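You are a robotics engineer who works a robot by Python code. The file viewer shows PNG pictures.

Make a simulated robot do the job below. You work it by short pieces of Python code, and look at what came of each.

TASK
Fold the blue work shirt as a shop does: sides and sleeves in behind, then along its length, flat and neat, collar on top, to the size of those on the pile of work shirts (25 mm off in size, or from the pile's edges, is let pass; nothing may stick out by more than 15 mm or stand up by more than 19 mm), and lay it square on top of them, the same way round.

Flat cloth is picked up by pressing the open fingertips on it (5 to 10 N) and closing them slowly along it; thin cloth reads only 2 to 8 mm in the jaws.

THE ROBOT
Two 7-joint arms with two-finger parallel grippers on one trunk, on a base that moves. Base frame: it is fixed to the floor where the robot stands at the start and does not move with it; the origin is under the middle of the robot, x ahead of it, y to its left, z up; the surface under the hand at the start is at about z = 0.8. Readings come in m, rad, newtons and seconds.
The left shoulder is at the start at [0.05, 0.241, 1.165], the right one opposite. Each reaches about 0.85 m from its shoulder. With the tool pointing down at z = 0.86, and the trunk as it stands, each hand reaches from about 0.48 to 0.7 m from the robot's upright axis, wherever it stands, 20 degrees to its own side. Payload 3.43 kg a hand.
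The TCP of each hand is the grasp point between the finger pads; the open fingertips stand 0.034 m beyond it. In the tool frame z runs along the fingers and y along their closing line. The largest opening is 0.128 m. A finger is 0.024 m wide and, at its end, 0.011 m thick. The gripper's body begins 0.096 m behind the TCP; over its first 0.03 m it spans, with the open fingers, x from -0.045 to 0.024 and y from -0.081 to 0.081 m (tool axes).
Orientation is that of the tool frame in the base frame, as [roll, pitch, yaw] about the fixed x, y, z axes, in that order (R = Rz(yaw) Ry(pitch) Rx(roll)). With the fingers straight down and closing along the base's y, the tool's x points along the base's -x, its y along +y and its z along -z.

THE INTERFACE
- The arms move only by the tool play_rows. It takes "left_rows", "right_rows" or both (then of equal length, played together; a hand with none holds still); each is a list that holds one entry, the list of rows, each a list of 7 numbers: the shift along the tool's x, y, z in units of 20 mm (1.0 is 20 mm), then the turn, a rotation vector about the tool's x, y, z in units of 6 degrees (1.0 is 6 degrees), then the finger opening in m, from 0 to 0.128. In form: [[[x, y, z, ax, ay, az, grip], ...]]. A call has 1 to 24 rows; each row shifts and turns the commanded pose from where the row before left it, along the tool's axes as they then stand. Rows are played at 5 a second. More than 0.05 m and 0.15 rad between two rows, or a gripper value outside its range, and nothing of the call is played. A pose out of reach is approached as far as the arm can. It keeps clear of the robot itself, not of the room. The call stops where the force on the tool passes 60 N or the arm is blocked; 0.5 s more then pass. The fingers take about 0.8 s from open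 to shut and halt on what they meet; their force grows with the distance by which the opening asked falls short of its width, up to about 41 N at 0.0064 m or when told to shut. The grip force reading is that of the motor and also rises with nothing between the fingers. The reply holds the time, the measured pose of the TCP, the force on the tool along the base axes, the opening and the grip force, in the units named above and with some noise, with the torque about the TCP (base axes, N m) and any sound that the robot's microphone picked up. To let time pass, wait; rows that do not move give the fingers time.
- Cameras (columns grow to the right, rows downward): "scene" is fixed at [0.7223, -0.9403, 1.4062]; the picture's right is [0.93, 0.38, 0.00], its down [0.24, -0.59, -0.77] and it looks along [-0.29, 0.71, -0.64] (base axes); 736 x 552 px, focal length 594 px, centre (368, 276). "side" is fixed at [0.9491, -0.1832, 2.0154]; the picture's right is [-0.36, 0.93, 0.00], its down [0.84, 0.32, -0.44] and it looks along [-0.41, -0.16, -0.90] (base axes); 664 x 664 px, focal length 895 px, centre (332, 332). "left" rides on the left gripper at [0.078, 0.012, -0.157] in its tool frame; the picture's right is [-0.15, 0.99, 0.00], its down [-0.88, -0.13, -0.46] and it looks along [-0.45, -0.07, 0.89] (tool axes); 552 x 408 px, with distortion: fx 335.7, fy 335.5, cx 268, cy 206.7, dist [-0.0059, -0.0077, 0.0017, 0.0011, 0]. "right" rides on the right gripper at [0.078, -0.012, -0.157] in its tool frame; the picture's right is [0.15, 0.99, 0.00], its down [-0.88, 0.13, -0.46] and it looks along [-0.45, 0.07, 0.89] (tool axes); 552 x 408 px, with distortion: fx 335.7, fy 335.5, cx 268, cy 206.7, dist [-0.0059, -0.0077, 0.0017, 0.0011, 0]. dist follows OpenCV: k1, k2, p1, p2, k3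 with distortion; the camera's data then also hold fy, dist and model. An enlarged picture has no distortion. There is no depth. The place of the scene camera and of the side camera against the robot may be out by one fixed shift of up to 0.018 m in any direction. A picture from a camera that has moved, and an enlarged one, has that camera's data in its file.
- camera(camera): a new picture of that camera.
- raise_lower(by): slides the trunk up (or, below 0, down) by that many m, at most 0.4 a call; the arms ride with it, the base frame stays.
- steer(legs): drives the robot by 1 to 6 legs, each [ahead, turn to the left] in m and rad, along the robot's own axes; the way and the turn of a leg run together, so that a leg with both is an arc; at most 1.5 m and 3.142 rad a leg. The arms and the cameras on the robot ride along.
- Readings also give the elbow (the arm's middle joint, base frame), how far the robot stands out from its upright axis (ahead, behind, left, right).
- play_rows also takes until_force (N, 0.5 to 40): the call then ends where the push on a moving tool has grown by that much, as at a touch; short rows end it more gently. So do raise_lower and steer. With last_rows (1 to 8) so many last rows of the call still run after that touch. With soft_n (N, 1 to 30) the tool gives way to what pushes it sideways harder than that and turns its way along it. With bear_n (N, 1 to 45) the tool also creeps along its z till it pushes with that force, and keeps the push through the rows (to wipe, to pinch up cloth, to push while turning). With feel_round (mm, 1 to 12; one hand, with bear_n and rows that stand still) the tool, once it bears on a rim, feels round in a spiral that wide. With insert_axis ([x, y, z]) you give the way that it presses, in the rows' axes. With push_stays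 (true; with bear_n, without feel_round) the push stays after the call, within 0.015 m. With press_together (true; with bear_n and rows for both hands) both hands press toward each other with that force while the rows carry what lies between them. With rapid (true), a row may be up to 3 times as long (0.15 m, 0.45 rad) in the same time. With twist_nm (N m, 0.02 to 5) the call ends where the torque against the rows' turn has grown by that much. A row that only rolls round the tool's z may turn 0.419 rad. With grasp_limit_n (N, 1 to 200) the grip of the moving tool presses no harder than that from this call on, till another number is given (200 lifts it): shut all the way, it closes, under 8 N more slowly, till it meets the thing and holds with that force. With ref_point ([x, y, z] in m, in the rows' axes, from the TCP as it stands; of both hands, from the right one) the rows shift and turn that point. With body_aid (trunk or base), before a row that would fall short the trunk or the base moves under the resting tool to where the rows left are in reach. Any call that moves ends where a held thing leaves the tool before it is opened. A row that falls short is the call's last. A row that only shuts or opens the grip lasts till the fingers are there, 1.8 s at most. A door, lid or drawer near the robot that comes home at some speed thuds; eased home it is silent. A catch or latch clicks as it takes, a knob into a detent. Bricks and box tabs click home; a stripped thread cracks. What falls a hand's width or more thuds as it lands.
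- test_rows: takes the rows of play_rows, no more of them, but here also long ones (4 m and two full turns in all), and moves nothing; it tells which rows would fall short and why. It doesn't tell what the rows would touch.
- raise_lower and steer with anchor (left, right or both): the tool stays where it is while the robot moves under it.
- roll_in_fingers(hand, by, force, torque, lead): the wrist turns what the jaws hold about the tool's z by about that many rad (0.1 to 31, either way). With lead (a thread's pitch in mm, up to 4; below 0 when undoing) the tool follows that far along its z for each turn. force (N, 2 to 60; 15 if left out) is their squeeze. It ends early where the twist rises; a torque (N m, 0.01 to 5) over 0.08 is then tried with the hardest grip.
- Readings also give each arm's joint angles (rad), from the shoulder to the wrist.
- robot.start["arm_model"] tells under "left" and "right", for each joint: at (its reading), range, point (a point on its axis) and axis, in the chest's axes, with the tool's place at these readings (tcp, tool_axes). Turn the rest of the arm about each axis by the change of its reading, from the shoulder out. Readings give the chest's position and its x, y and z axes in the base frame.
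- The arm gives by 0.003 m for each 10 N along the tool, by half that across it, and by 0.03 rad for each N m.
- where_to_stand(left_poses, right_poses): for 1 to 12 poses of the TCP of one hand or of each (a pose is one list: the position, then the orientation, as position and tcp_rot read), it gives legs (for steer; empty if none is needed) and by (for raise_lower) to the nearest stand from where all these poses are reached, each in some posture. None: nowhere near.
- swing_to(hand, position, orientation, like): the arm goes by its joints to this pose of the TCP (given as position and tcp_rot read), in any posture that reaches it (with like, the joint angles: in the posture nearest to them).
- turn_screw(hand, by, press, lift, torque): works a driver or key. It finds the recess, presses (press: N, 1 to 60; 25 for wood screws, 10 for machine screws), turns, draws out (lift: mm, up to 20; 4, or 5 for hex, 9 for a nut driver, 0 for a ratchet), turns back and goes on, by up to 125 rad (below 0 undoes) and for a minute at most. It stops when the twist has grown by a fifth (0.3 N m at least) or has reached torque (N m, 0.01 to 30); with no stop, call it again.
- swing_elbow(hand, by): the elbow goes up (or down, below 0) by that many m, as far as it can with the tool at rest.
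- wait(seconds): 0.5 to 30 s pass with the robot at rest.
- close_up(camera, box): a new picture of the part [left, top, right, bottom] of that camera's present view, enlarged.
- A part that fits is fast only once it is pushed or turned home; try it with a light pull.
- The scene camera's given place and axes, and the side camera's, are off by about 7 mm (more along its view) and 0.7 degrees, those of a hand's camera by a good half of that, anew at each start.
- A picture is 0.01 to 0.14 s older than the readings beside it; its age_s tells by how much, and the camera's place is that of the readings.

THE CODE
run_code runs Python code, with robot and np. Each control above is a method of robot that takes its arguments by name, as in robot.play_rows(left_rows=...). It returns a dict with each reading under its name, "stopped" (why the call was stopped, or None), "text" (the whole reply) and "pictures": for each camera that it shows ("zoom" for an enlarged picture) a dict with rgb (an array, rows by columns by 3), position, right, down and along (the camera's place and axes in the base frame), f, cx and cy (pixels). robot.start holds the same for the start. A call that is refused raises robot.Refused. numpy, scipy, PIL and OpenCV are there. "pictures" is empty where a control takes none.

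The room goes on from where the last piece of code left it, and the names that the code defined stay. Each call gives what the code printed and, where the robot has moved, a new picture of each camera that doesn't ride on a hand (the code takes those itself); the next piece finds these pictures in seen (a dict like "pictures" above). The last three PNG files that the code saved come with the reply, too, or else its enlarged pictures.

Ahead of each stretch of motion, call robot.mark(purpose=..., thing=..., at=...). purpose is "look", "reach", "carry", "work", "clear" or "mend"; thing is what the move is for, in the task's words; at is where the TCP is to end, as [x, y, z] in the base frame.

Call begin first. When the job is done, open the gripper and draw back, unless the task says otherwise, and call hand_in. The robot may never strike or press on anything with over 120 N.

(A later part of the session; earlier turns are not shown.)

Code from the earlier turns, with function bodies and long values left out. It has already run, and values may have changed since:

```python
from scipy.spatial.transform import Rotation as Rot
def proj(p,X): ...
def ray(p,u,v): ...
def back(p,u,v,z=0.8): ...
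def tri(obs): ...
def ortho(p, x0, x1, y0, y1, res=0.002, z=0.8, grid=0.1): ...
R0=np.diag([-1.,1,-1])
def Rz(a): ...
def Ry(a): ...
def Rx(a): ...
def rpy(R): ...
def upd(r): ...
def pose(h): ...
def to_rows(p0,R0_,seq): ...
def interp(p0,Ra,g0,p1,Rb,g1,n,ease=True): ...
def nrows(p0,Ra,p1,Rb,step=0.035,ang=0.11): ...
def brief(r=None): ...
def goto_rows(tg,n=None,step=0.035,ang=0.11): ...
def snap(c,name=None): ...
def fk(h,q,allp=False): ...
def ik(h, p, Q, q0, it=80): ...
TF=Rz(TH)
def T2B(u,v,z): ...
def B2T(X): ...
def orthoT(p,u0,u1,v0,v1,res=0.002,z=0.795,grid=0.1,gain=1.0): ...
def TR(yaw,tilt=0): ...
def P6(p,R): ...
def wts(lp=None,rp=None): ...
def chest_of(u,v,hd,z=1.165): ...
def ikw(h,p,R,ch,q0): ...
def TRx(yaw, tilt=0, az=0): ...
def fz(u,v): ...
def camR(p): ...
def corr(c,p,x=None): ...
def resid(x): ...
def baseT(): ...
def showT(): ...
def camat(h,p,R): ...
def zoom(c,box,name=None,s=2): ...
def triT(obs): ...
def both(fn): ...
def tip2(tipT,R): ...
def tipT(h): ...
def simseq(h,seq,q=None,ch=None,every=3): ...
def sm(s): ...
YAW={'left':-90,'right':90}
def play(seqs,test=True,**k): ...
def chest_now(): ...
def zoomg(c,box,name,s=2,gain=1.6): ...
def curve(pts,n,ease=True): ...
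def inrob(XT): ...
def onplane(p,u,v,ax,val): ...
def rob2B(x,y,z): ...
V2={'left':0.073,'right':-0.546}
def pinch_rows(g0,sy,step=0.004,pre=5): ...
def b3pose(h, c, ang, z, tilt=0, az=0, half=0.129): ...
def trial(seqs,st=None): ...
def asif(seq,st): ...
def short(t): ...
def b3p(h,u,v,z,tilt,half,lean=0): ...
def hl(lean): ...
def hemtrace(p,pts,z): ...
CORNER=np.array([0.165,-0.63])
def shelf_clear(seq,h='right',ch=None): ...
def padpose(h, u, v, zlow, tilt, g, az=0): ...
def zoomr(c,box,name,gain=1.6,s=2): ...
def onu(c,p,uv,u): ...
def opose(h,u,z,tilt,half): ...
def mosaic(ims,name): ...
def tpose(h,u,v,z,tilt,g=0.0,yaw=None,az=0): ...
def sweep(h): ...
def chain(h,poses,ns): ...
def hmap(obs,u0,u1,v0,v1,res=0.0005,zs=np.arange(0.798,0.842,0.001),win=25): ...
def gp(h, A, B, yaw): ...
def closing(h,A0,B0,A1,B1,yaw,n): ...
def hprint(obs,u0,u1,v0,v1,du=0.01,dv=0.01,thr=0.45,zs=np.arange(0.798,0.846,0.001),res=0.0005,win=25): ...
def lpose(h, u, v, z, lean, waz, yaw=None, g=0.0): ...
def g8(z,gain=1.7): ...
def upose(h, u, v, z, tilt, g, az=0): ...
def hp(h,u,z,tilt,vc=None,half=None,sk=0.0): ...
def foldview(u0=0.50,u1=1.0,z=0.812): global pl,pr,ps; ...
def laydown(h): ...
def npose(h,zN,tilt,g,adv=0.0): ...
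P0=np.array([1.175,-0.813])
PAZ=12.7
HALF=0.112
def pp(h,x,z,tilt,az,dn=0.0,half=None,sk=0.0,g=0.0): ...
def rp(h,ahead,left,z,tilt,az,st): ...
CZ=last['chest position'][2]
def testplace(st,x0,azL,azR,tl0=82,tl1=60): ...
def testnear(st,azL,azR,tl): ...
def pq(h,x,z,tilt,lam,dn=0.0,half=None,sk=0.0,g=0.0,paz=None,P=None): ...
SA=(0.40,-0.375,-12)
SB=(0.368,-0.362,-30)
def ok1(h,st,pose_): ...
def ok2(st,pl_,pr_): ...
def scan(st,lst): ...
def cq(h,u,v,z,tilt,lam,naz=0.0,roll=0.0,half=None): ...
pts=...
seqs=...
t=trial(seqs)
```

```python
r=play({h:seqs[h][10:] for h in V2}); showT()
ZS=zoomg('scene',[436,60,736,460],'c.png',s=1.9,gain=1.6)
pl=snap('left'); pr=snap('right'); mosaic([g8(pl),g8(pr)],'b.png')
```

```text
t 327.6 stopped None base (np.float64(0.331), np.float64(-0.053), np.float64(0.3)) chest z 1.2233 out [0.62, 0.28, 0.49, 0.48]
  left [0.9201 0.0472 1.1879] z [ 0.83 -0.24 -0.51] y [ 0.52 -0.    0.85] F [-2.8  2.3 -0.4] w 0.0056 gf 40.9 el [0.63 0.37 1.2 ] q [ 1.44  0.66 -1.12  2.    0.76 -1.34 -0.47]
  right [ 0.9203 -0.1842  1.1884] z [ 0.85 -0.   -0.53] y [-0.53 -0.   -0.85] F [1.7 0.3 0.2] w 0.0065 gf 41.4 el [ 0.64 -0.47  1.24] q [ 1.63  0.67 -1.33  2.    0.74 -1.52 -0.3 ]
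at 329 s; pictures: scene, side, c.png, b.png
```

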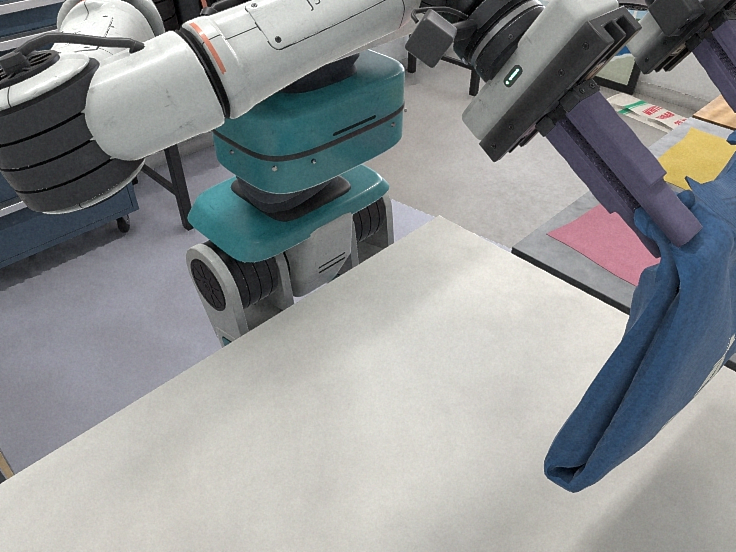

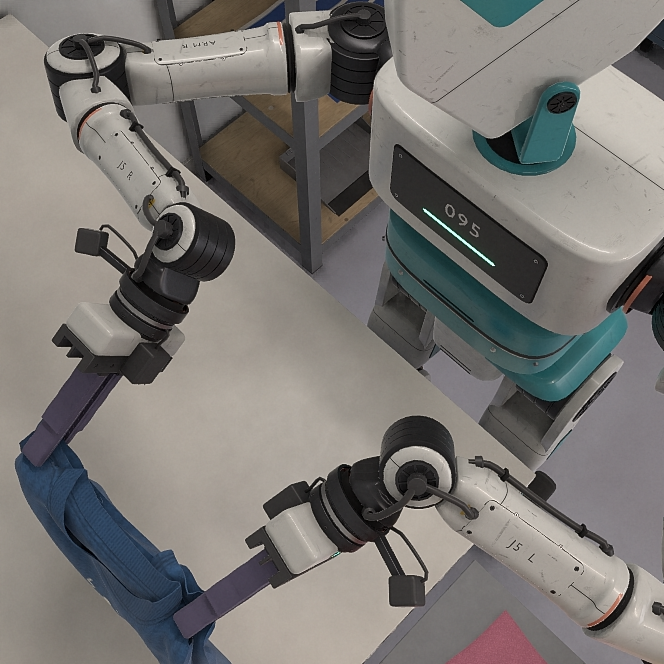

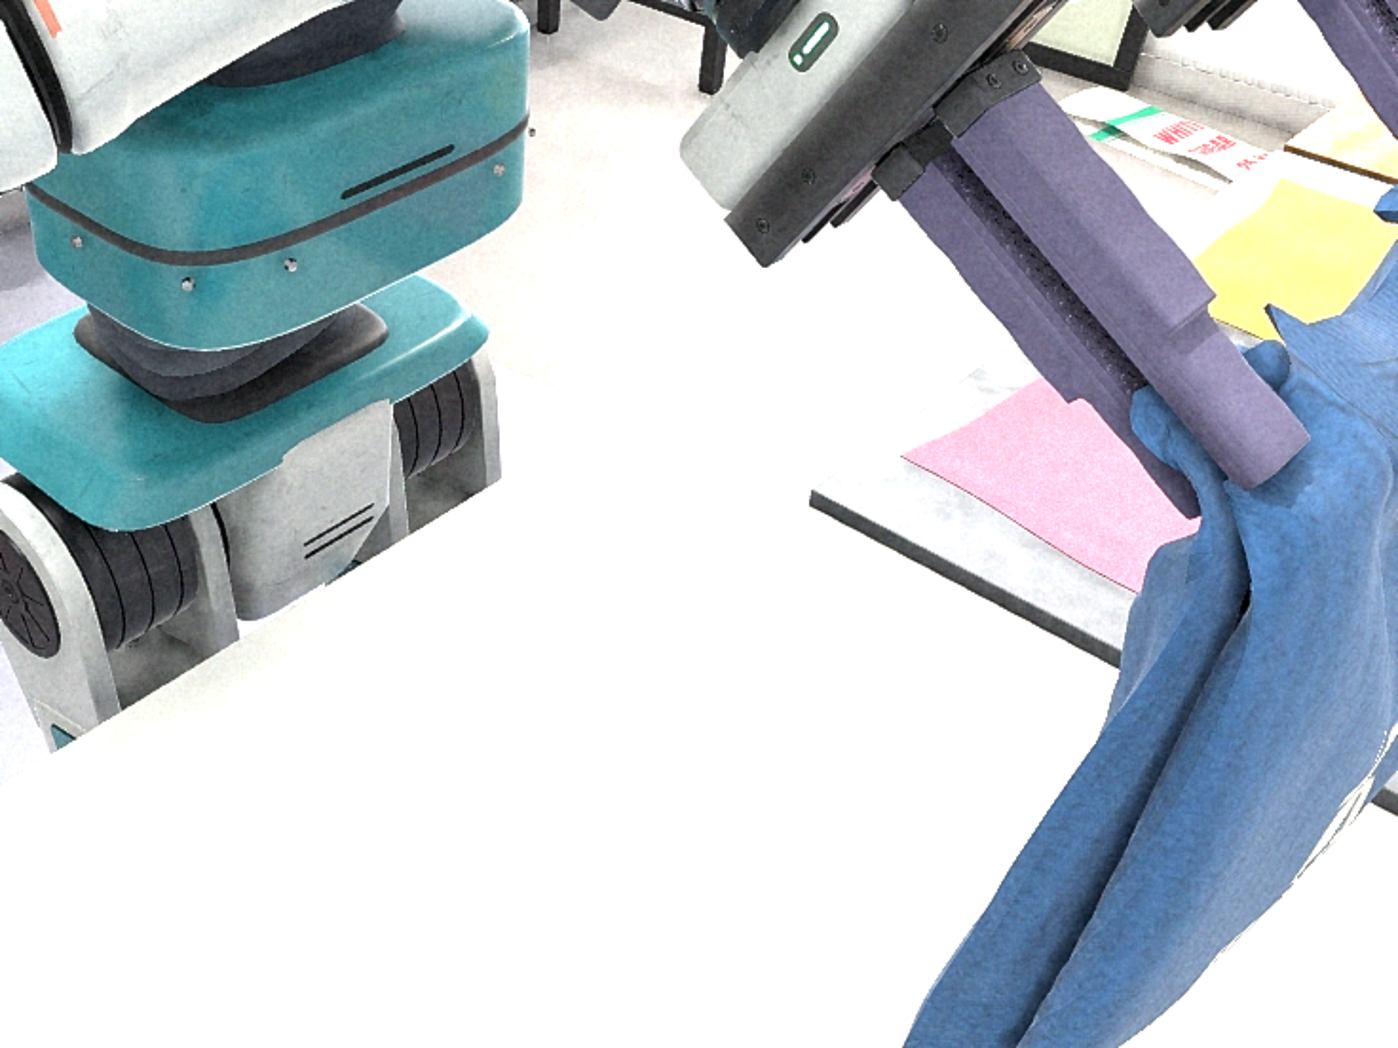

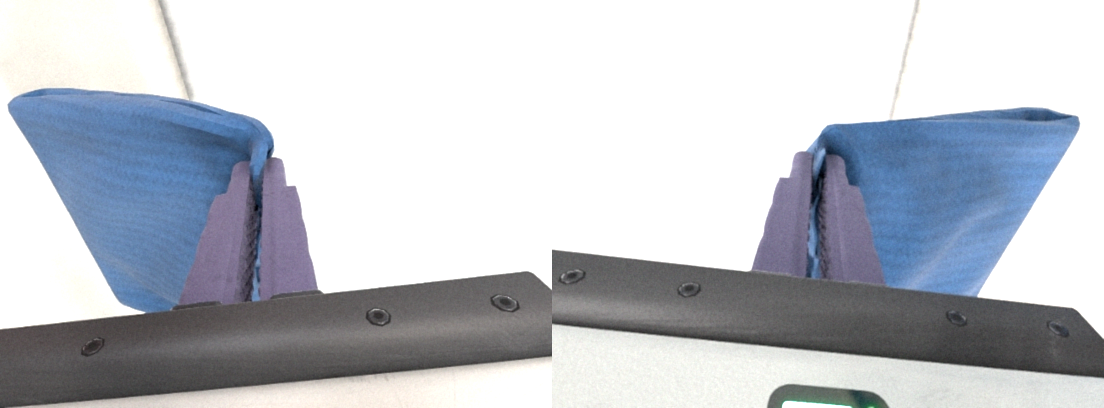

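```python
pc=snap('scene'); pl=snap('left'); pr=snap('right')
print('right corner',triT([('scene',pc,562,486),('right',pr,526,122),('left',pl,119,302)]))
print('right corner',triT([('right',pr,526,122),('left',pl,119,302)]))
for z in(0.85,0.86,0.87): print(z,'left corner',B2T(back(corr('left',pl),10,103,z)).round(3),'right',B2T(back(corr('right',pr),526,122,z)).round(3))
print(tipT('left'),tipT('right'))
mosaic([g8(pl),g8(pr)],'b.png')
```

```text
right corner (array([ 0.9307, -0.2259,  0.8952]), [[-11.4, -8.1], [-2.5, -4.3], [2.2, -7.1]])
right corner (array([ 0.9218, -0.2236,  0.9047]), [[2.1, 0.6], [1.2, -0.7]])
0.85 left corner [0.967 0.048 0.85 ] right [ 0.944 -0.219  0.85 ]
0.86 left corner [0.963 0.05  0.86 ] right [ 0.94 -0.22  0.86]
0.87 left corner [0.96  0.053 0.87 ] right [ 0.936 -0.22   0.87 ]
[0.94824266 0.03898374 1.17063892] [ 0.94918136 -0.18427399  1.17047812]
at 329 s; pictures: b.png
```

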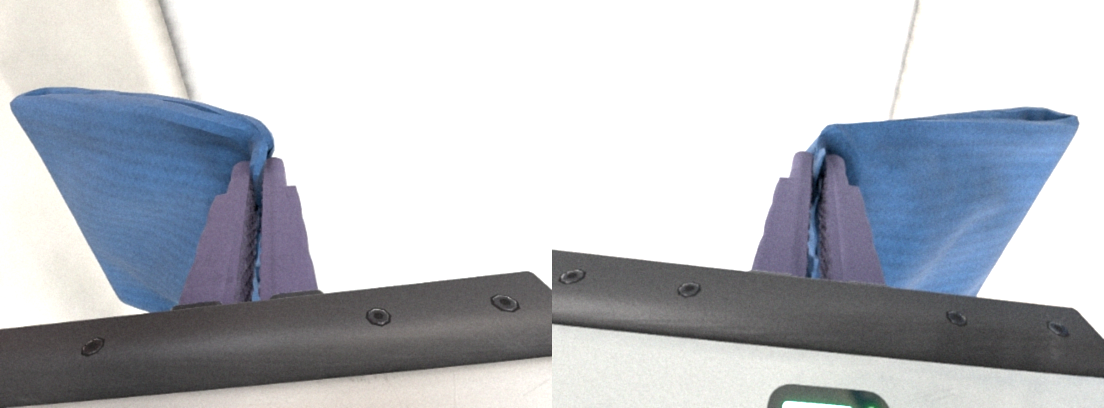

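```python
robot.mark(purpose='carry',thing='folded blue work shirt',at=pq('left',0.30,0.85,35,28)[0].tolist())
r=upd(robot.steer(legs=[[-0.495,0.0]])); showT()
st=baseT()
c,s=np.cos(np.radians(st[2])),np.sin(np.radians(st[2]))
AH,LF=0.815,0.03
mu,mv=st[0]+c*AH-s*LF,st[1]+s*AH+c*LF
tg={'left':cq('left',mu,mv,1.17,70,30,12+st[2]),'right':cq('right',mu,mv,1.17,70,12,12+st[2])}
seqs={h:chain(h,[tg[h]],[12]) for h in V2}
print(short(trial(seqs)))
for h in V2: simseq(h,seqs[h],every=11)
```

```text
t 332.4 stopped None base (np.float64(-0.162), np.float64(-0.052), np.float64(0.2)) chest z 1.2233 out [0.62, 0.28, 0.49, 0.48]
  left [0.425  0.0414 1.1872] z [ 0.82 -0.25 -0.51] y [ 0.52 -0.01  0.85] F [-1.9  3.   0. ] w 0.0056 gf 41.2 el [0.14 0.37 1.2 ] q [ 1.43  0.66 -1.12  2.    0.76 -1.34 -0.47]
  right [ 0.4241 -0.1902  1.188 ] z [ 0.85 -0.01 -0.53] y [-0.53  0.   -0.85] F [-0.  -1.2  0.2] w 0.0065 gf 41.5 el [ 0.14 -0.47  1.24] q [ 1.63  0.67 -1.33  2.    0.74 -1.52 -0.3 ]
every row is in reach
left 0 [0.434 0.045 1.187] [ 1.42  0.67 -1.12  1.98  0.75 -1.31 -0.48] 0.0002 el [0.14 0.37 1.19]
left 11 [0.599 0.101 1.18 ] [ 1.35  0.59 -1.13  1.36  0.75 -0.67 -0.82] 0.0 el [0.15 0.35 1.17]
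right 0 [ 0.435 -0.187  1.188] [ 1.62  0.65 -1.34  1.97  0.72 -1.5  -0.31] 0.0002 el [ 0.15 -0.46  1.24]
right 11 [ 0.645 -0.128  1.181] [ 1.58  0.16 -1.45  0.95  0.47 -0.91 -0.51] 0.0 el [ 0.2  -0.32  1.23]
at 333 s; pictures: scene, side
```

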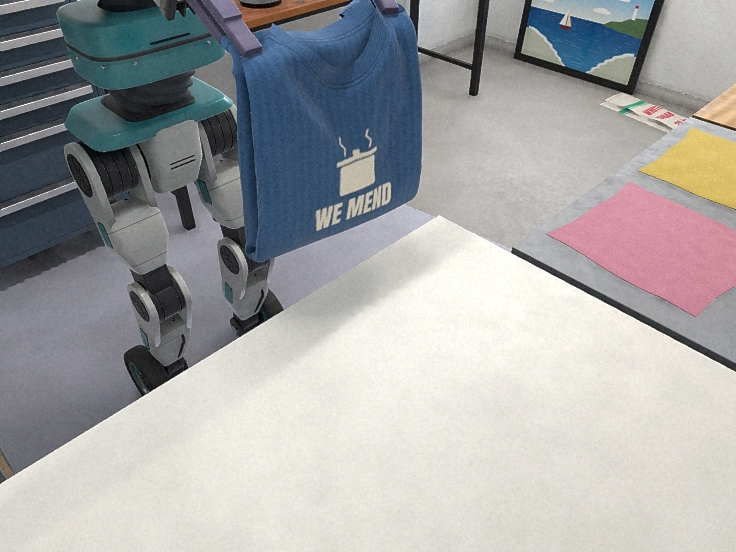

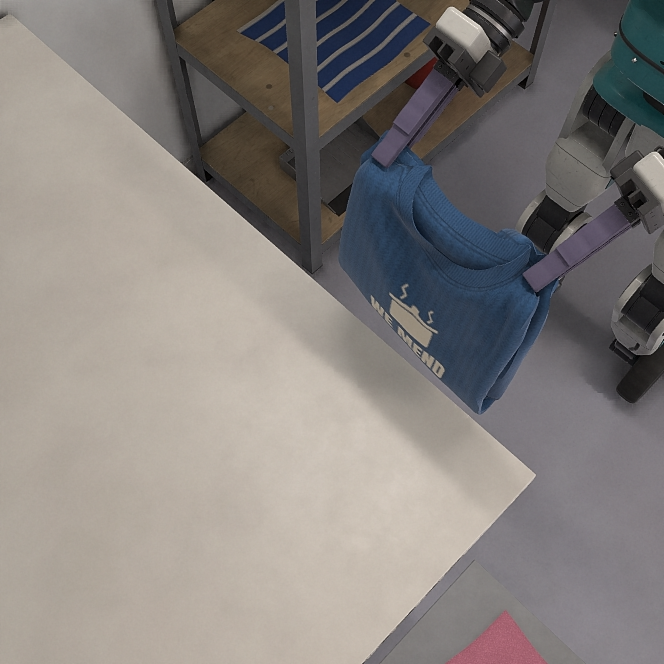

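```python
Z1=zoomg('scene',[200,0,460,280],'a.png',s=1.6,gain=1.5); Z2=zoomg('side',[320,130,590,430],'b.png',s=1.5,gain=2.0)
pl=snap('left'); pr=snap('right'); mosaic([g8(pl),g8(pr)],'c.png'); print(Z1['rgb'].shape,Z2['rgb'].shape)
```

```text
(552, 736, 3) (664, 664, 3)
at 334 s; pictures: a.png, b.png, c.png
```

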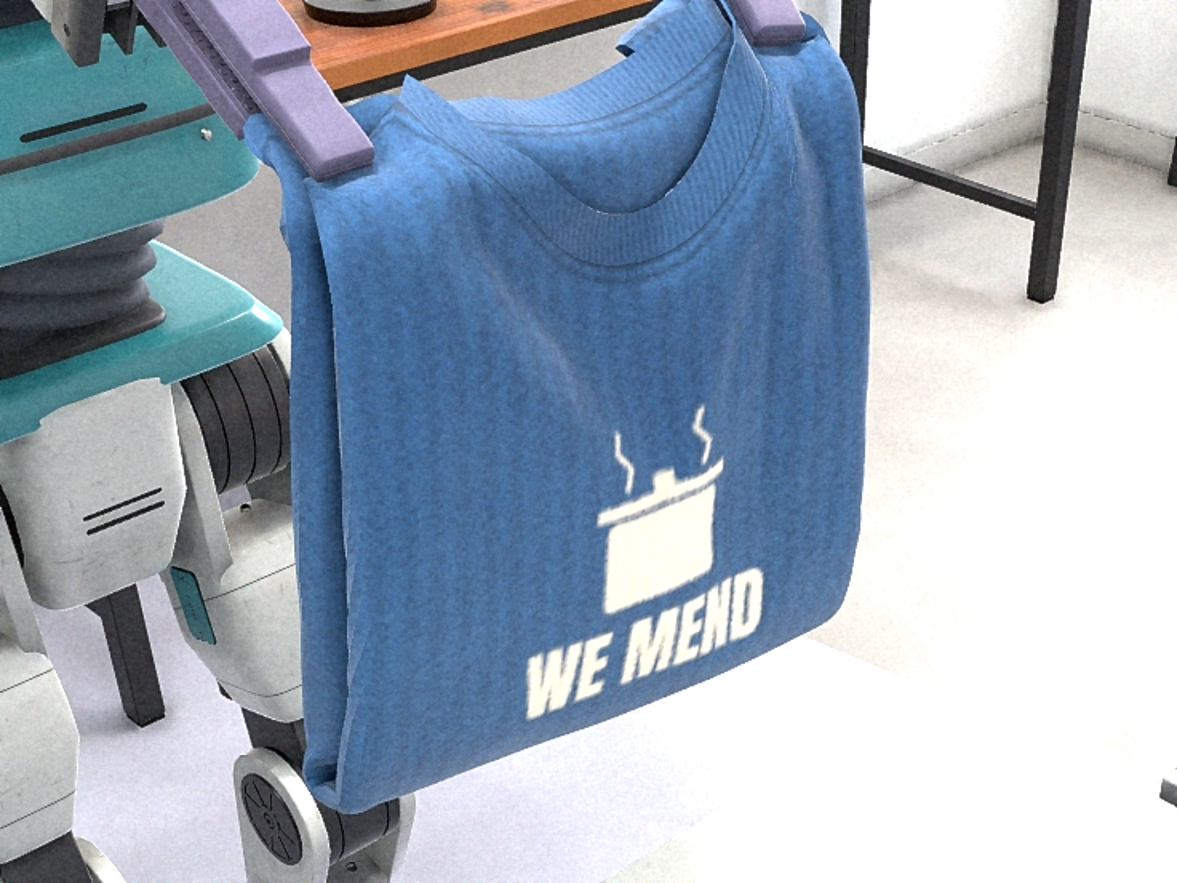

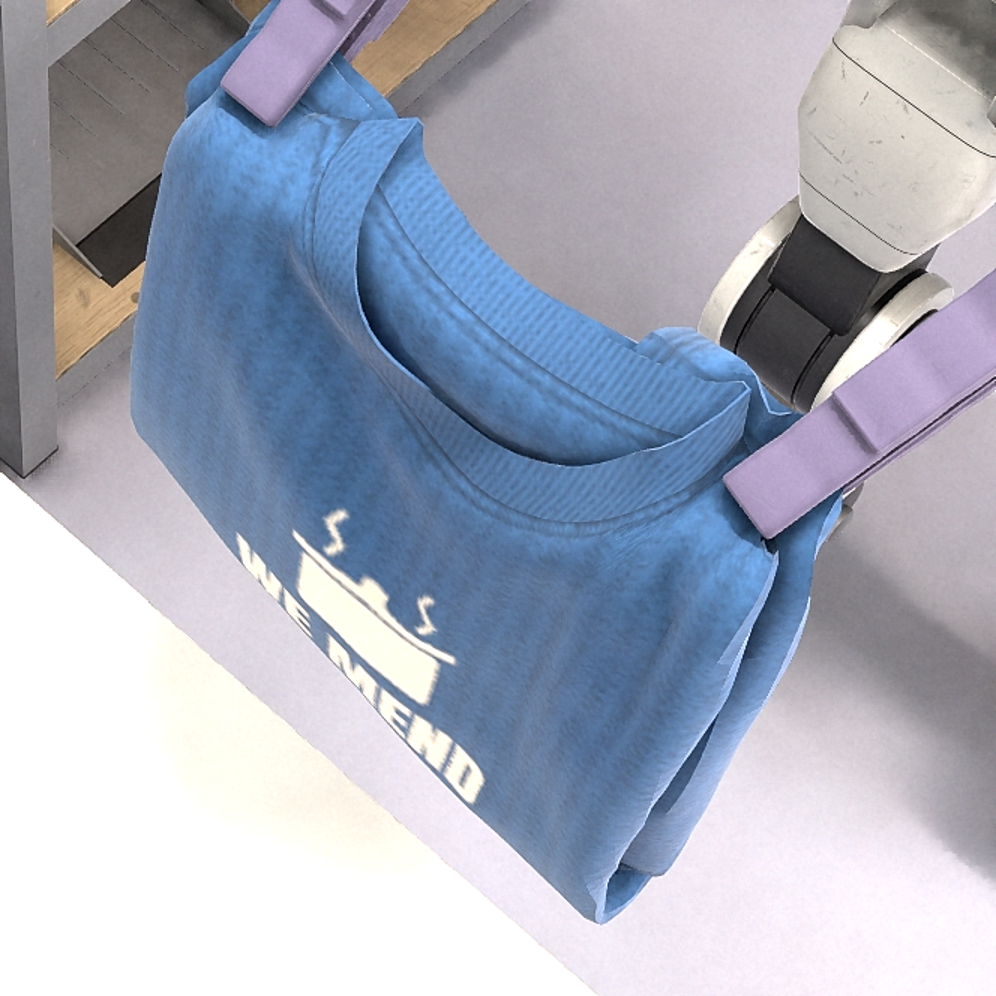

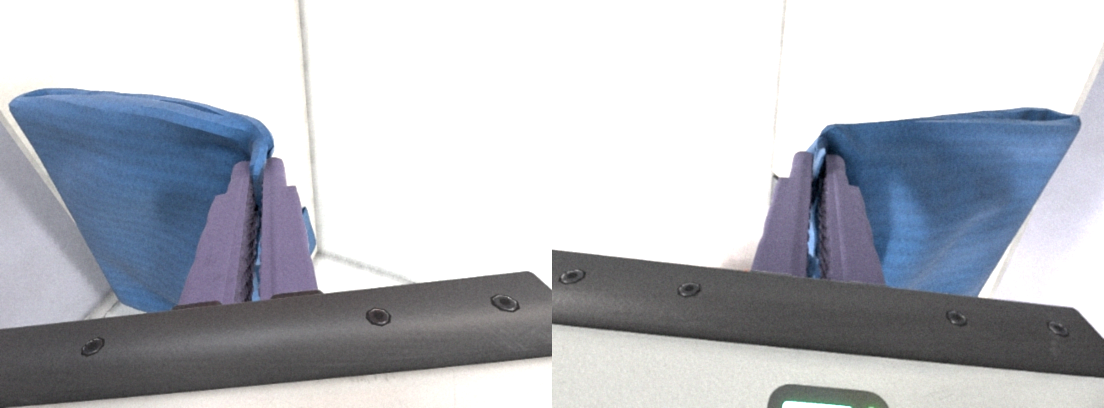

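```python
T=lambda a,b:triT([('scene',Z1,a[0]/1.6,a[1]/1.6),('side',Z2,b[0]/1.5,b[1]/1.5)])
print('R bottom',T((348,813),(135,430))); print('L bottom',T((838,612),(602,923)))
print('R collar tip',T((407,75),(417,119))); print('W top',T((528,660),(238,535))); print('D bottom',T((758,632),(478,805)))
print('R finger',T((345,172),(248,105)))
print(tipT('left').round(4),tipT('right').round(4))
r=play(seqs); showT()
```

```text
R bottom (array([ 0.4624, -0.2374,  0.9071]), [[-0.9, -0.6], [-0.2, 0.9]])
L bottom (array([0.4845, 0.0521, 0.8921]), [[-0.2, -0.2], [-0.2, 0.2]])
R collar tip (array([ 0.4281, -0.1417,  1.1886]), [[-1.3, -1.0], [-0.1, 1.7]])
W top (array([ 0.4892, -0.1525,  0.9594]), [[0.2, 0.0], [0.0, -0.3]])
D bottom (array([ 0.4905, -0.0134,  0.9125]), [[-1.0, -0.7], [-0.5, 1.4]])
R finger (array([ 0.4564, -0.1934,  1.1727]), [[-2.4, -1.7], [-0.2, 3.0]])
[0.453  0.033  1.1699] [ 0.453  -0.1905  1.1701]
t 337.4 stopped None base (np.float64(-0.163), np.float64(-0.052), np.float64(0.2)) chest z 1.2239 out [0.84, 0.28, 0.47, 0.34]
  left [0.5992 0.1011 1.1804] z [ 0.9  -0.31 -0.3 ] y [0.33 0.07 0.94] F [-2.9  0.8 -1.5] w 0.0056 gf 41.5 el [0.15 0.35 1.17] q [ 1.35  0.59 -1.12  1.36  0.75 -0.67 -0.82]
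  right [ 0.6437 -0.128   1.1813] z [ 0.94 -0.01 -0.33] y [-0.33 -0.07 -0.94] F [0.1 0.3 1.2] w 0.0065 gf 41.3 el [ 0.2  -0.32  1.23] q [ 1.58  0.16 -1.45  0.96  0.47 -0.9  -0.51]
at 338 s; pictures: scene, side
```

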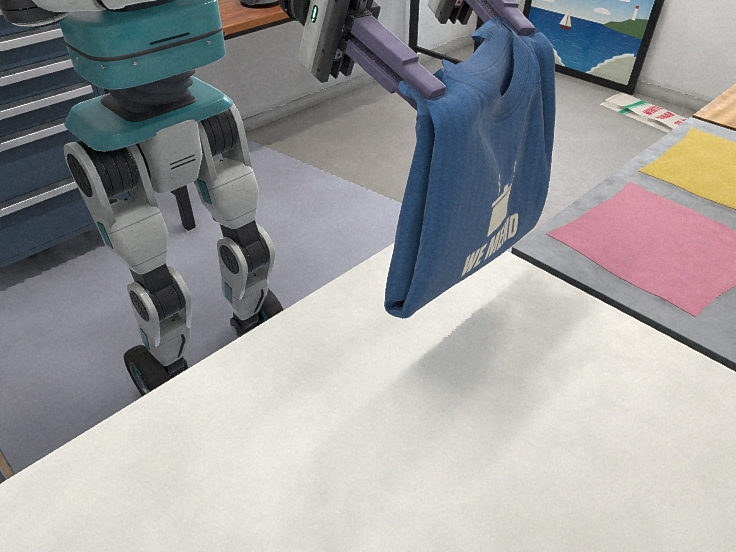

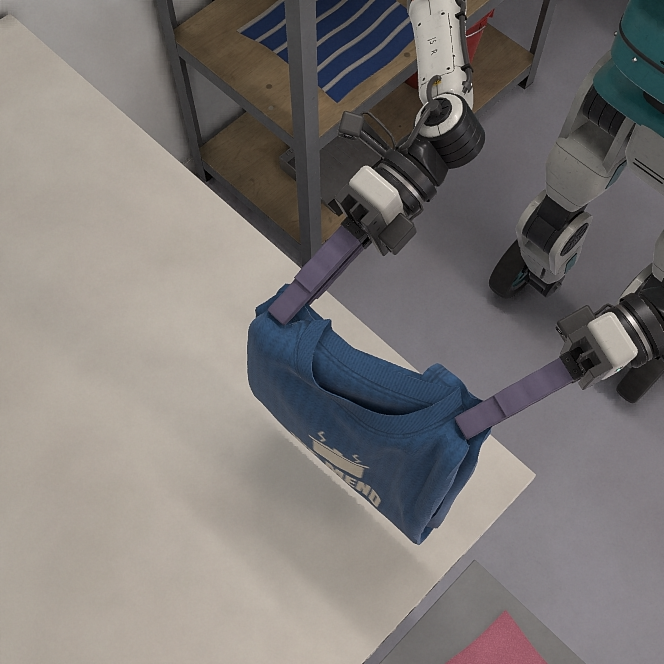

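```python
r=upd(robot.swing_elbow(hand='right',by=-0.085)); showT()
def plan_line(P=(0.368,-0.360)):
    u,v,hd=baseT(); d=np.array(P)-[u,v]; ang=np.degrees(np.arctan2(d[1],d[0]))
    lat=(np.array(CORNER[:2])-[u,v])@np.array([np.sin(np.radians(ang)),-np.cos(np.radians(ang))])
    return ang-hd,np.linalg.norm(d),ang,lat
print(plan_line(),CORNER)
```

```text
t 340.0 stopped None base (np.float64(-0.163), np.float64(-0.052), np.float64(0.2)) chest z 1.2232 out [0.84, 0.28, 0.47, 0.3]
  left [0.599  0.1011 1.1802] z [ 0.9  -0.31 -0.3 ] y [0.33 0.07 0.94] F [-2.4  1.1 -2. ] w 0.0056 gf 41.2 el [0.15 0.35 1.17] q [ 1.35  0.59 -1.12  1.36  0.75 -0.68 -0.82]
  right [ 0.6437 -0.1279  1.1811] z [ 0.94 -0.01 -0.33] y [-0.33 -0.07 -0.94] F [-0.2 -0.2  0.9] w 0.0065 gf 41.0 el [ 0.19 -0.28  1.15] q [ 1.27 -0.01 -0.7   0.96  0.02 -1.   -0.95]
(np.float64(-30.315347935366006), np.float64(0.6138607333915406), np.float64(-30.115347935366007), np.float64(0.33540832439704865)) [ 0.165 -0.63 ]
at 340 s; pictures: scene, side
```

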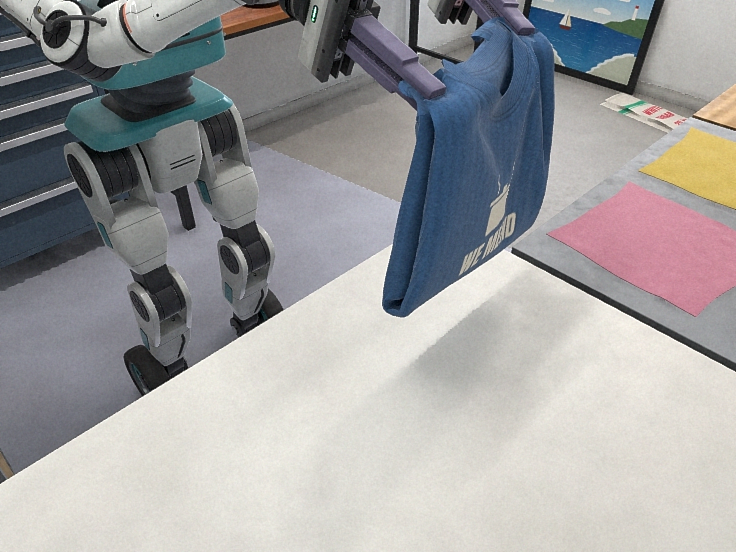

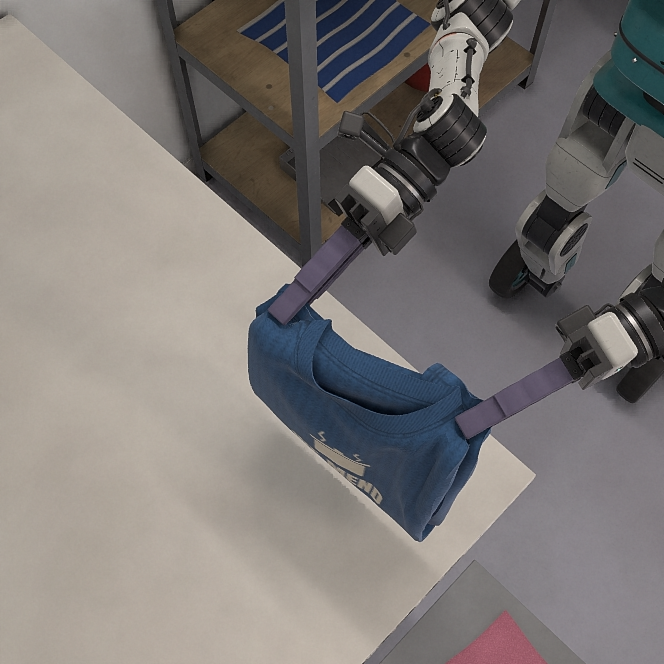

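```python
dh,dist,ang,lat=plan_line()
r=upd(robot.steer(legs=[[0.0,float(np.radians(dh))],[0.12,0.0]])); showT(); print(plan_line())
pl=snap('left'); pr=snap('right'); mosaic([g8(pl,1.3),g8(pr,1.3)],'b.png')
```

```text
t 343.5 stopped None base (np.float64(-0.057), np.float64(-0.108), np.float64(-29.8)) chest z 1.2232 out [0.84, 0.28, 0.47, 0.3]
  left [ 0.6783 -0.3547  1.1795] z [ 0.63 -0.72 -0.3 ] y [ 0.33 -0.1   0.94] F [-2.1  1.3 -0.6] w 0.0056 gf 40.9 el [0.41 0.08 1.17] q [ 1.35  0.59 -1.12  1.36  0.74 -0.68 -0.82]
  right [ 0.6043 -0.5758  1.1804] z [ 0.81 -0.48 -0.33] y [-0.32  0.1  -0.94] F [-0.2  0.5  1.1] w 0.0065 gf 40.8 el [ 0.13 -0.48  1.15] q [ 1.27 -0.   -0.71  0.96  0.01 -1.   -0.94]
(np.float64(-0.8654472898038357), np.float64(0.4940941205883753), np.float64(-30.665447289803836), np.float64(0.33577813029314424))
at 344 s; pictures: scene, side, b.png
```

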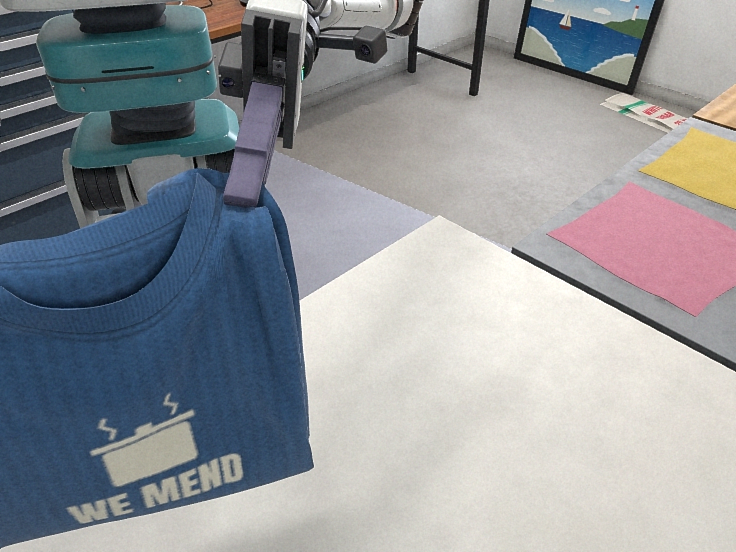

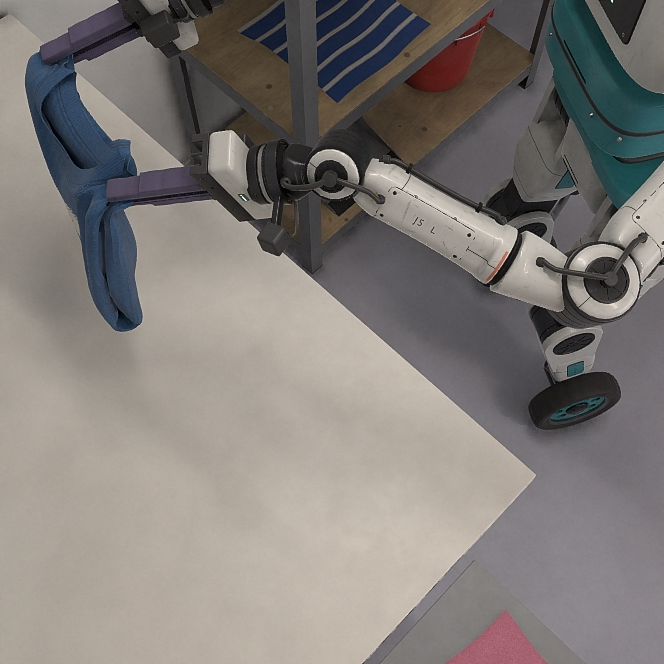

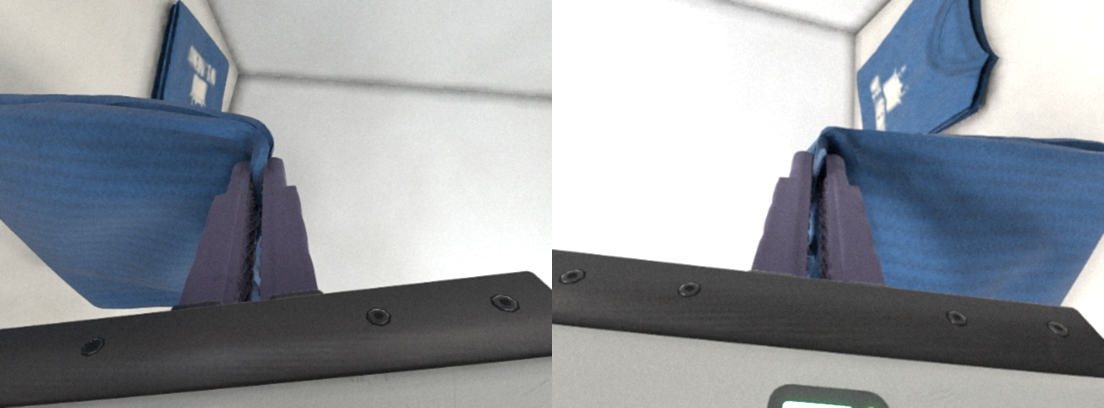

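```python
ps=snap('side')
Zp=zoomg('side',[280,220,350,290],'a.png',s=1.0,gain=2.0)
PLa=zoomg('left',[130,0,270,105],'b.png',s=2,gain=1.4); PRa=zoomg('right',[290,0,470,135],'c.png',s=2,gain=1.4)
for px in[(303,272),(312,274),(322,266)]: print(B2T(back(corr('side',ps),*px,0.0)).round(3))
for z in(0.0,0.4,0.8): print(z,np.round(proj(corr('side',ps),T2B(0.165,-0.63,z)),1))
```

```text
[ 0.177 -0.659  0.   ]
[ 0.165 -0.638  0.   ]
[ 0.13  -0.637  0.   ]
0.0 [314.1 275.9]
0.4 [311.1 185.4]
0.8 [306.7  54.1]
at 347 s; pictures: a.png, b.png, c.png
```

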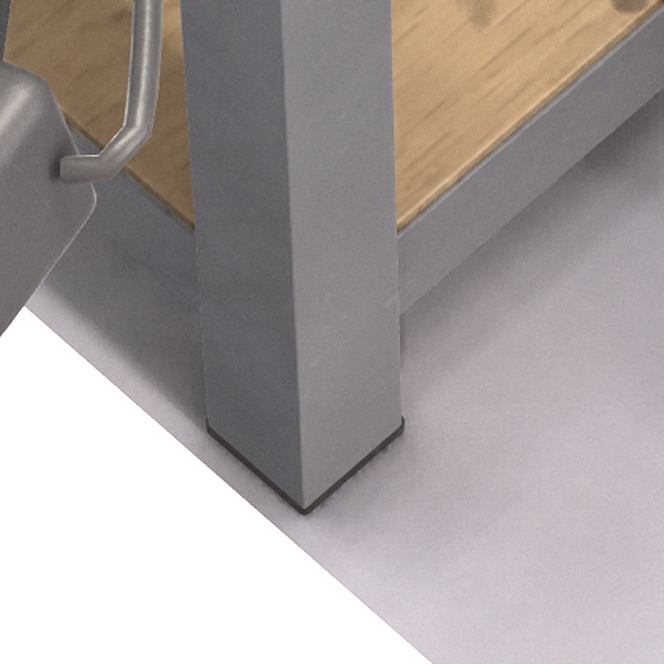

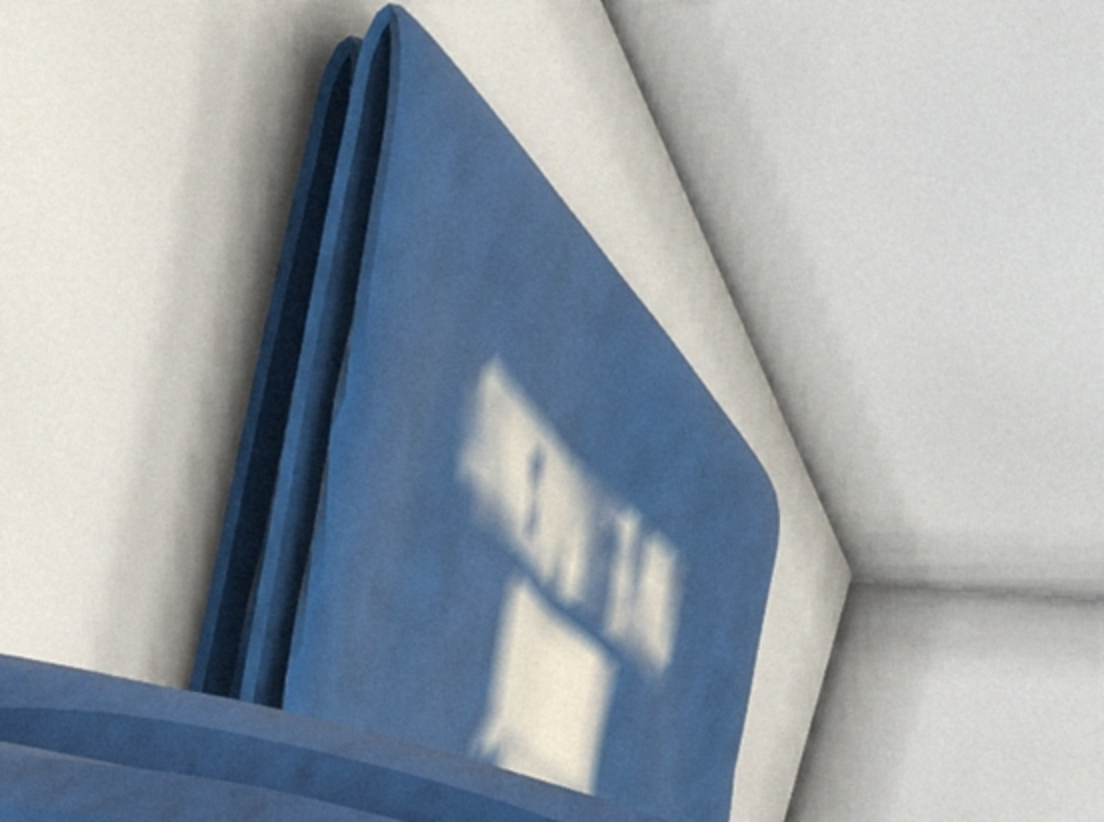

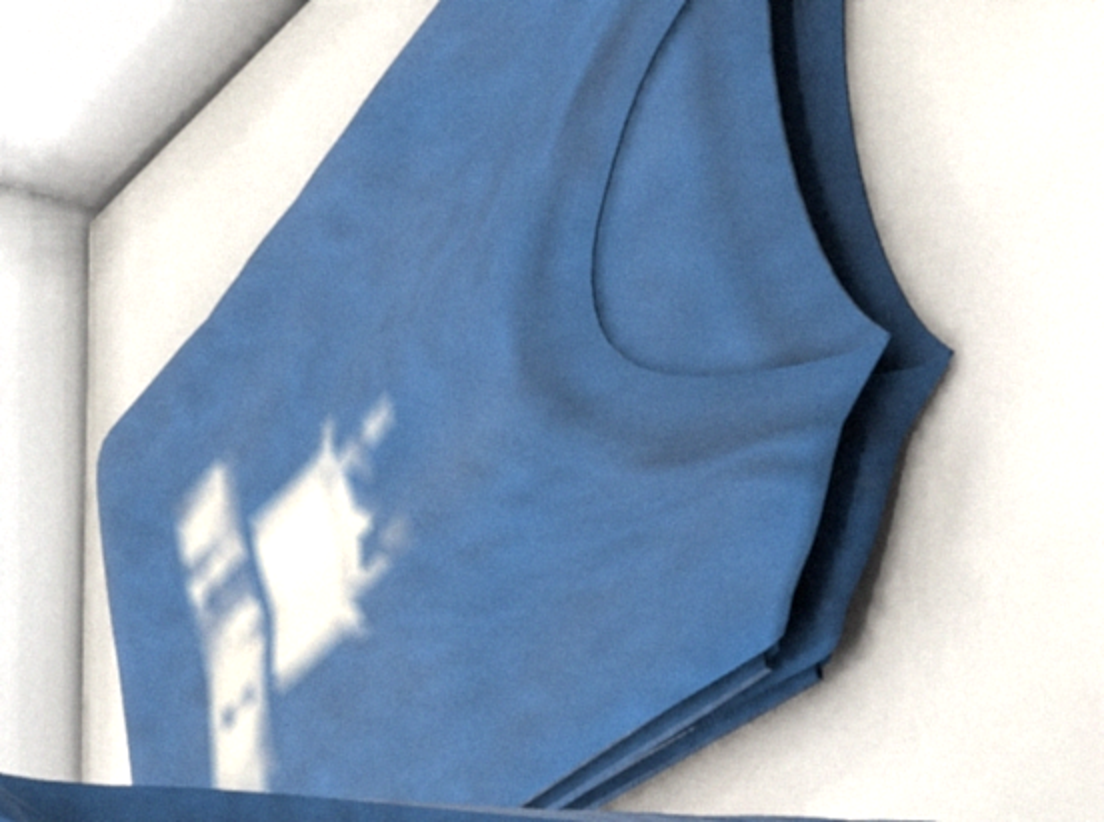

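```python
print('far right',triT([('left',PLa,775/2,490/2),('right',PRa,103/2,440/2)]))
for z in(0.822,0.83,0.836):
    print(z,'FL',B2T(back(corr('left',PLa),392/2,5/2,z)).round(3),'FR',B2T(back(corr('left',PLa),775/2,490/2,z)).round(3),'tipL',B2T(back(corr('right',PRa),888/2,337/2,z)).round(3),'shL',B2T(back(corr('right',PRa),785/2,635/2,z)).round(3))
print('lower tip',B2T(back(corr('right',PRa),952/2,352/2,0.808)).round(3))
dh,dist,ang,lat=plan_line((0.366,-0.362)); print(dh,dist,ang,lat)
r=upd(robot.steer(legs=[[0.0,float(np.radians(dh))],[float(dist),0.0]])); print(r['text'][-300:]); showT()
pl=snap('left'); pr=snap('right'); mosaic([g8(pl,1.3),g8(pr,1.3)],'b.png')
```

```text
far right (array([ 1.2101, -0.947 ,  0.8244]), [[-0.2, 0.1], [-0.2, -0.1]])
0.822 FL [ 1.146 -0.681  0.822] FR [ 1.214 -0.952  0.822] tipL [ 0.805 -0.815  0.822] shL [ 0.837 -0.748  0.822]
0.83 FL [ 1.136 -0.672  0.83 ] FR [ 1.202 -0.937  0.83 ] tipL [ 0.799 -0.81   0.83 ] shL [ 0.83  -0.745  0.83 ]
0.836 FL [ 1.129 -0.664  0.836] FR [ 1.194 -0.926  0.836] tipL [ 0.793 -0.806  0.836] shL [ 0.824 -0.742  0.836]
lower tip [ 0.799 -0.811  0.808]
-1.1836716440671573 0.4934014592601039 -30.983671644067158 0.3332337124550834
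84, 0.28, 0.47, 0.3]
chest position: [0.1359, -0.4119, 1.2232]
chest axes: [[0.5739, -0.8189, -0.0002], [0.8189, 0.5739, 0.0], [0.0001, -0.0001, 1.0]]
stops so far: 1
stopped in leg 2: the robot was blocked (the scanner: something stands in the base's way); the commanded pose is now the measured one
t 353.9 stopped stopped in leg 2: the robot was blocked (the scanner: something stands in the base's way); the commanded pose is now the measured one base (np.float64(0.29), np.float64(-0.321), np.float64(-31.1)) chest z 1.2232 out [0.84, 0.28, 0.47, 0.3]
  left [ 1.0225 -0.5819  1.1798] z [ 0.61 -0.74 -0.29] y [ 0.32 -0.11  0.94] F [-0.6  0.9  0.3] w 0.0056 gf 41.0 el [ 0.77 -0.14  1.17] q [ 1.35  0.59 -1.12  1.36  0.74 -0.68 -0.82]
  right [ 0.9432 -0.801   1.1807] z [ 0.8  -0.5  -0.33] y [-0.32  0.11 -0.94] F [ 1.  -0.4  1.9] w 0.0065 gf 41.1 el [ 0.48 -0.7   1.15] q [ 1.27 -0.   -0.71  0.96  0.01 -1.   -0.94]
at 354 s; pictures: scene, side, b.png
```

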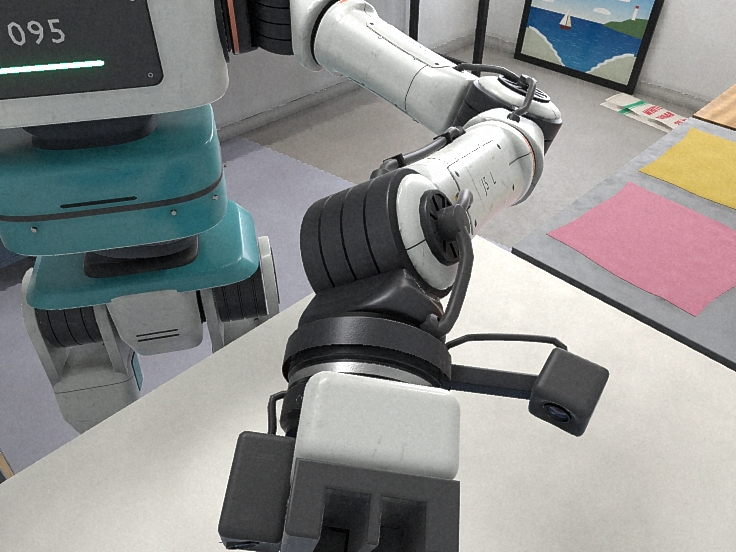

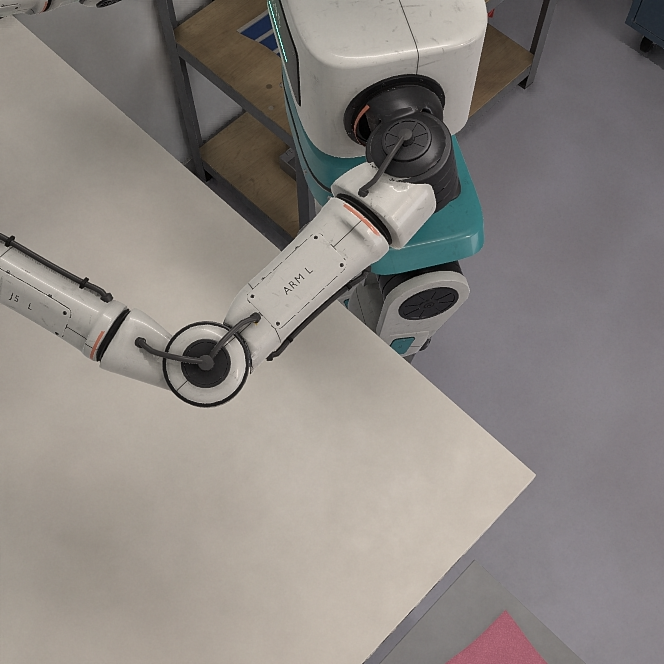

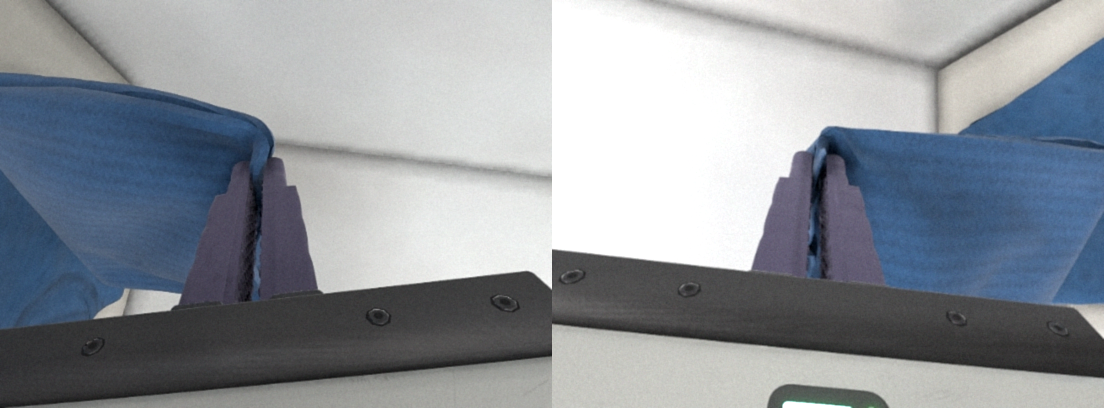

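```python
print(r['text'])
Z1=zoomg('scene',[0,180,330,460],'a.png',s=1.6,gain=1.3); Z2=zoomg('side',[280,150,520,400],'b.png',s=1.5,gain=1.8)
```

```text
time_s: 353.9
left_position: [0.6974, -0.9475, 1.1798]
left_tcp_rot: [1.873, 0.173, 0.328]
left_force: [-0.2, 1.1, 0.3]
left_wrist_torque: [0.15, 0.15, 0.14]
left_grip_width: 0.0056
left_grasp_force: 41.0
left_joint angles: [1.347, 0.588, -1.117, 1.365, 0.742, -0.675, -0.817]
left_elbow: [0.642, -0.44, 1.172]
right_position: [0.5358, -1.1154, 1.1807]
right_tcp_rot: [-1.911, -0.072, -2.519]
right_force: [0.7, -0.8, 1.9]
right_wrist_torque: [0.53, 0.27, 0.17]
right_grip_width: 0.0065
right_grasp_force: 41.1
right_joint angles: [1.269, -0.005, -0.709, 0.956, 0.012, -0.997, -0.941]
right_elbow: [0.152, -0.829, 1.146]
trunk travel left (down, up): [-0.394, 0.007]
robot x, y, heading: [0.1343, -0.4115, -0.961]
stands out: [0.84, 0.28, 0.47, 0.3]
chest position: [0.1359, -0.4119, 1.2232]
chest axes: [[0.5739, -0.8189, -0.0002], [0.8189, 0.5739, 0.0], [0.0001, -0.0001, 1.0]]
stops so far: 1
stopped in leg 2: the robot was blocked (the scanner: something stands in the base's way); the commanded pose is now the measured one
at 354 s; pictures: a.png, b.png
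```

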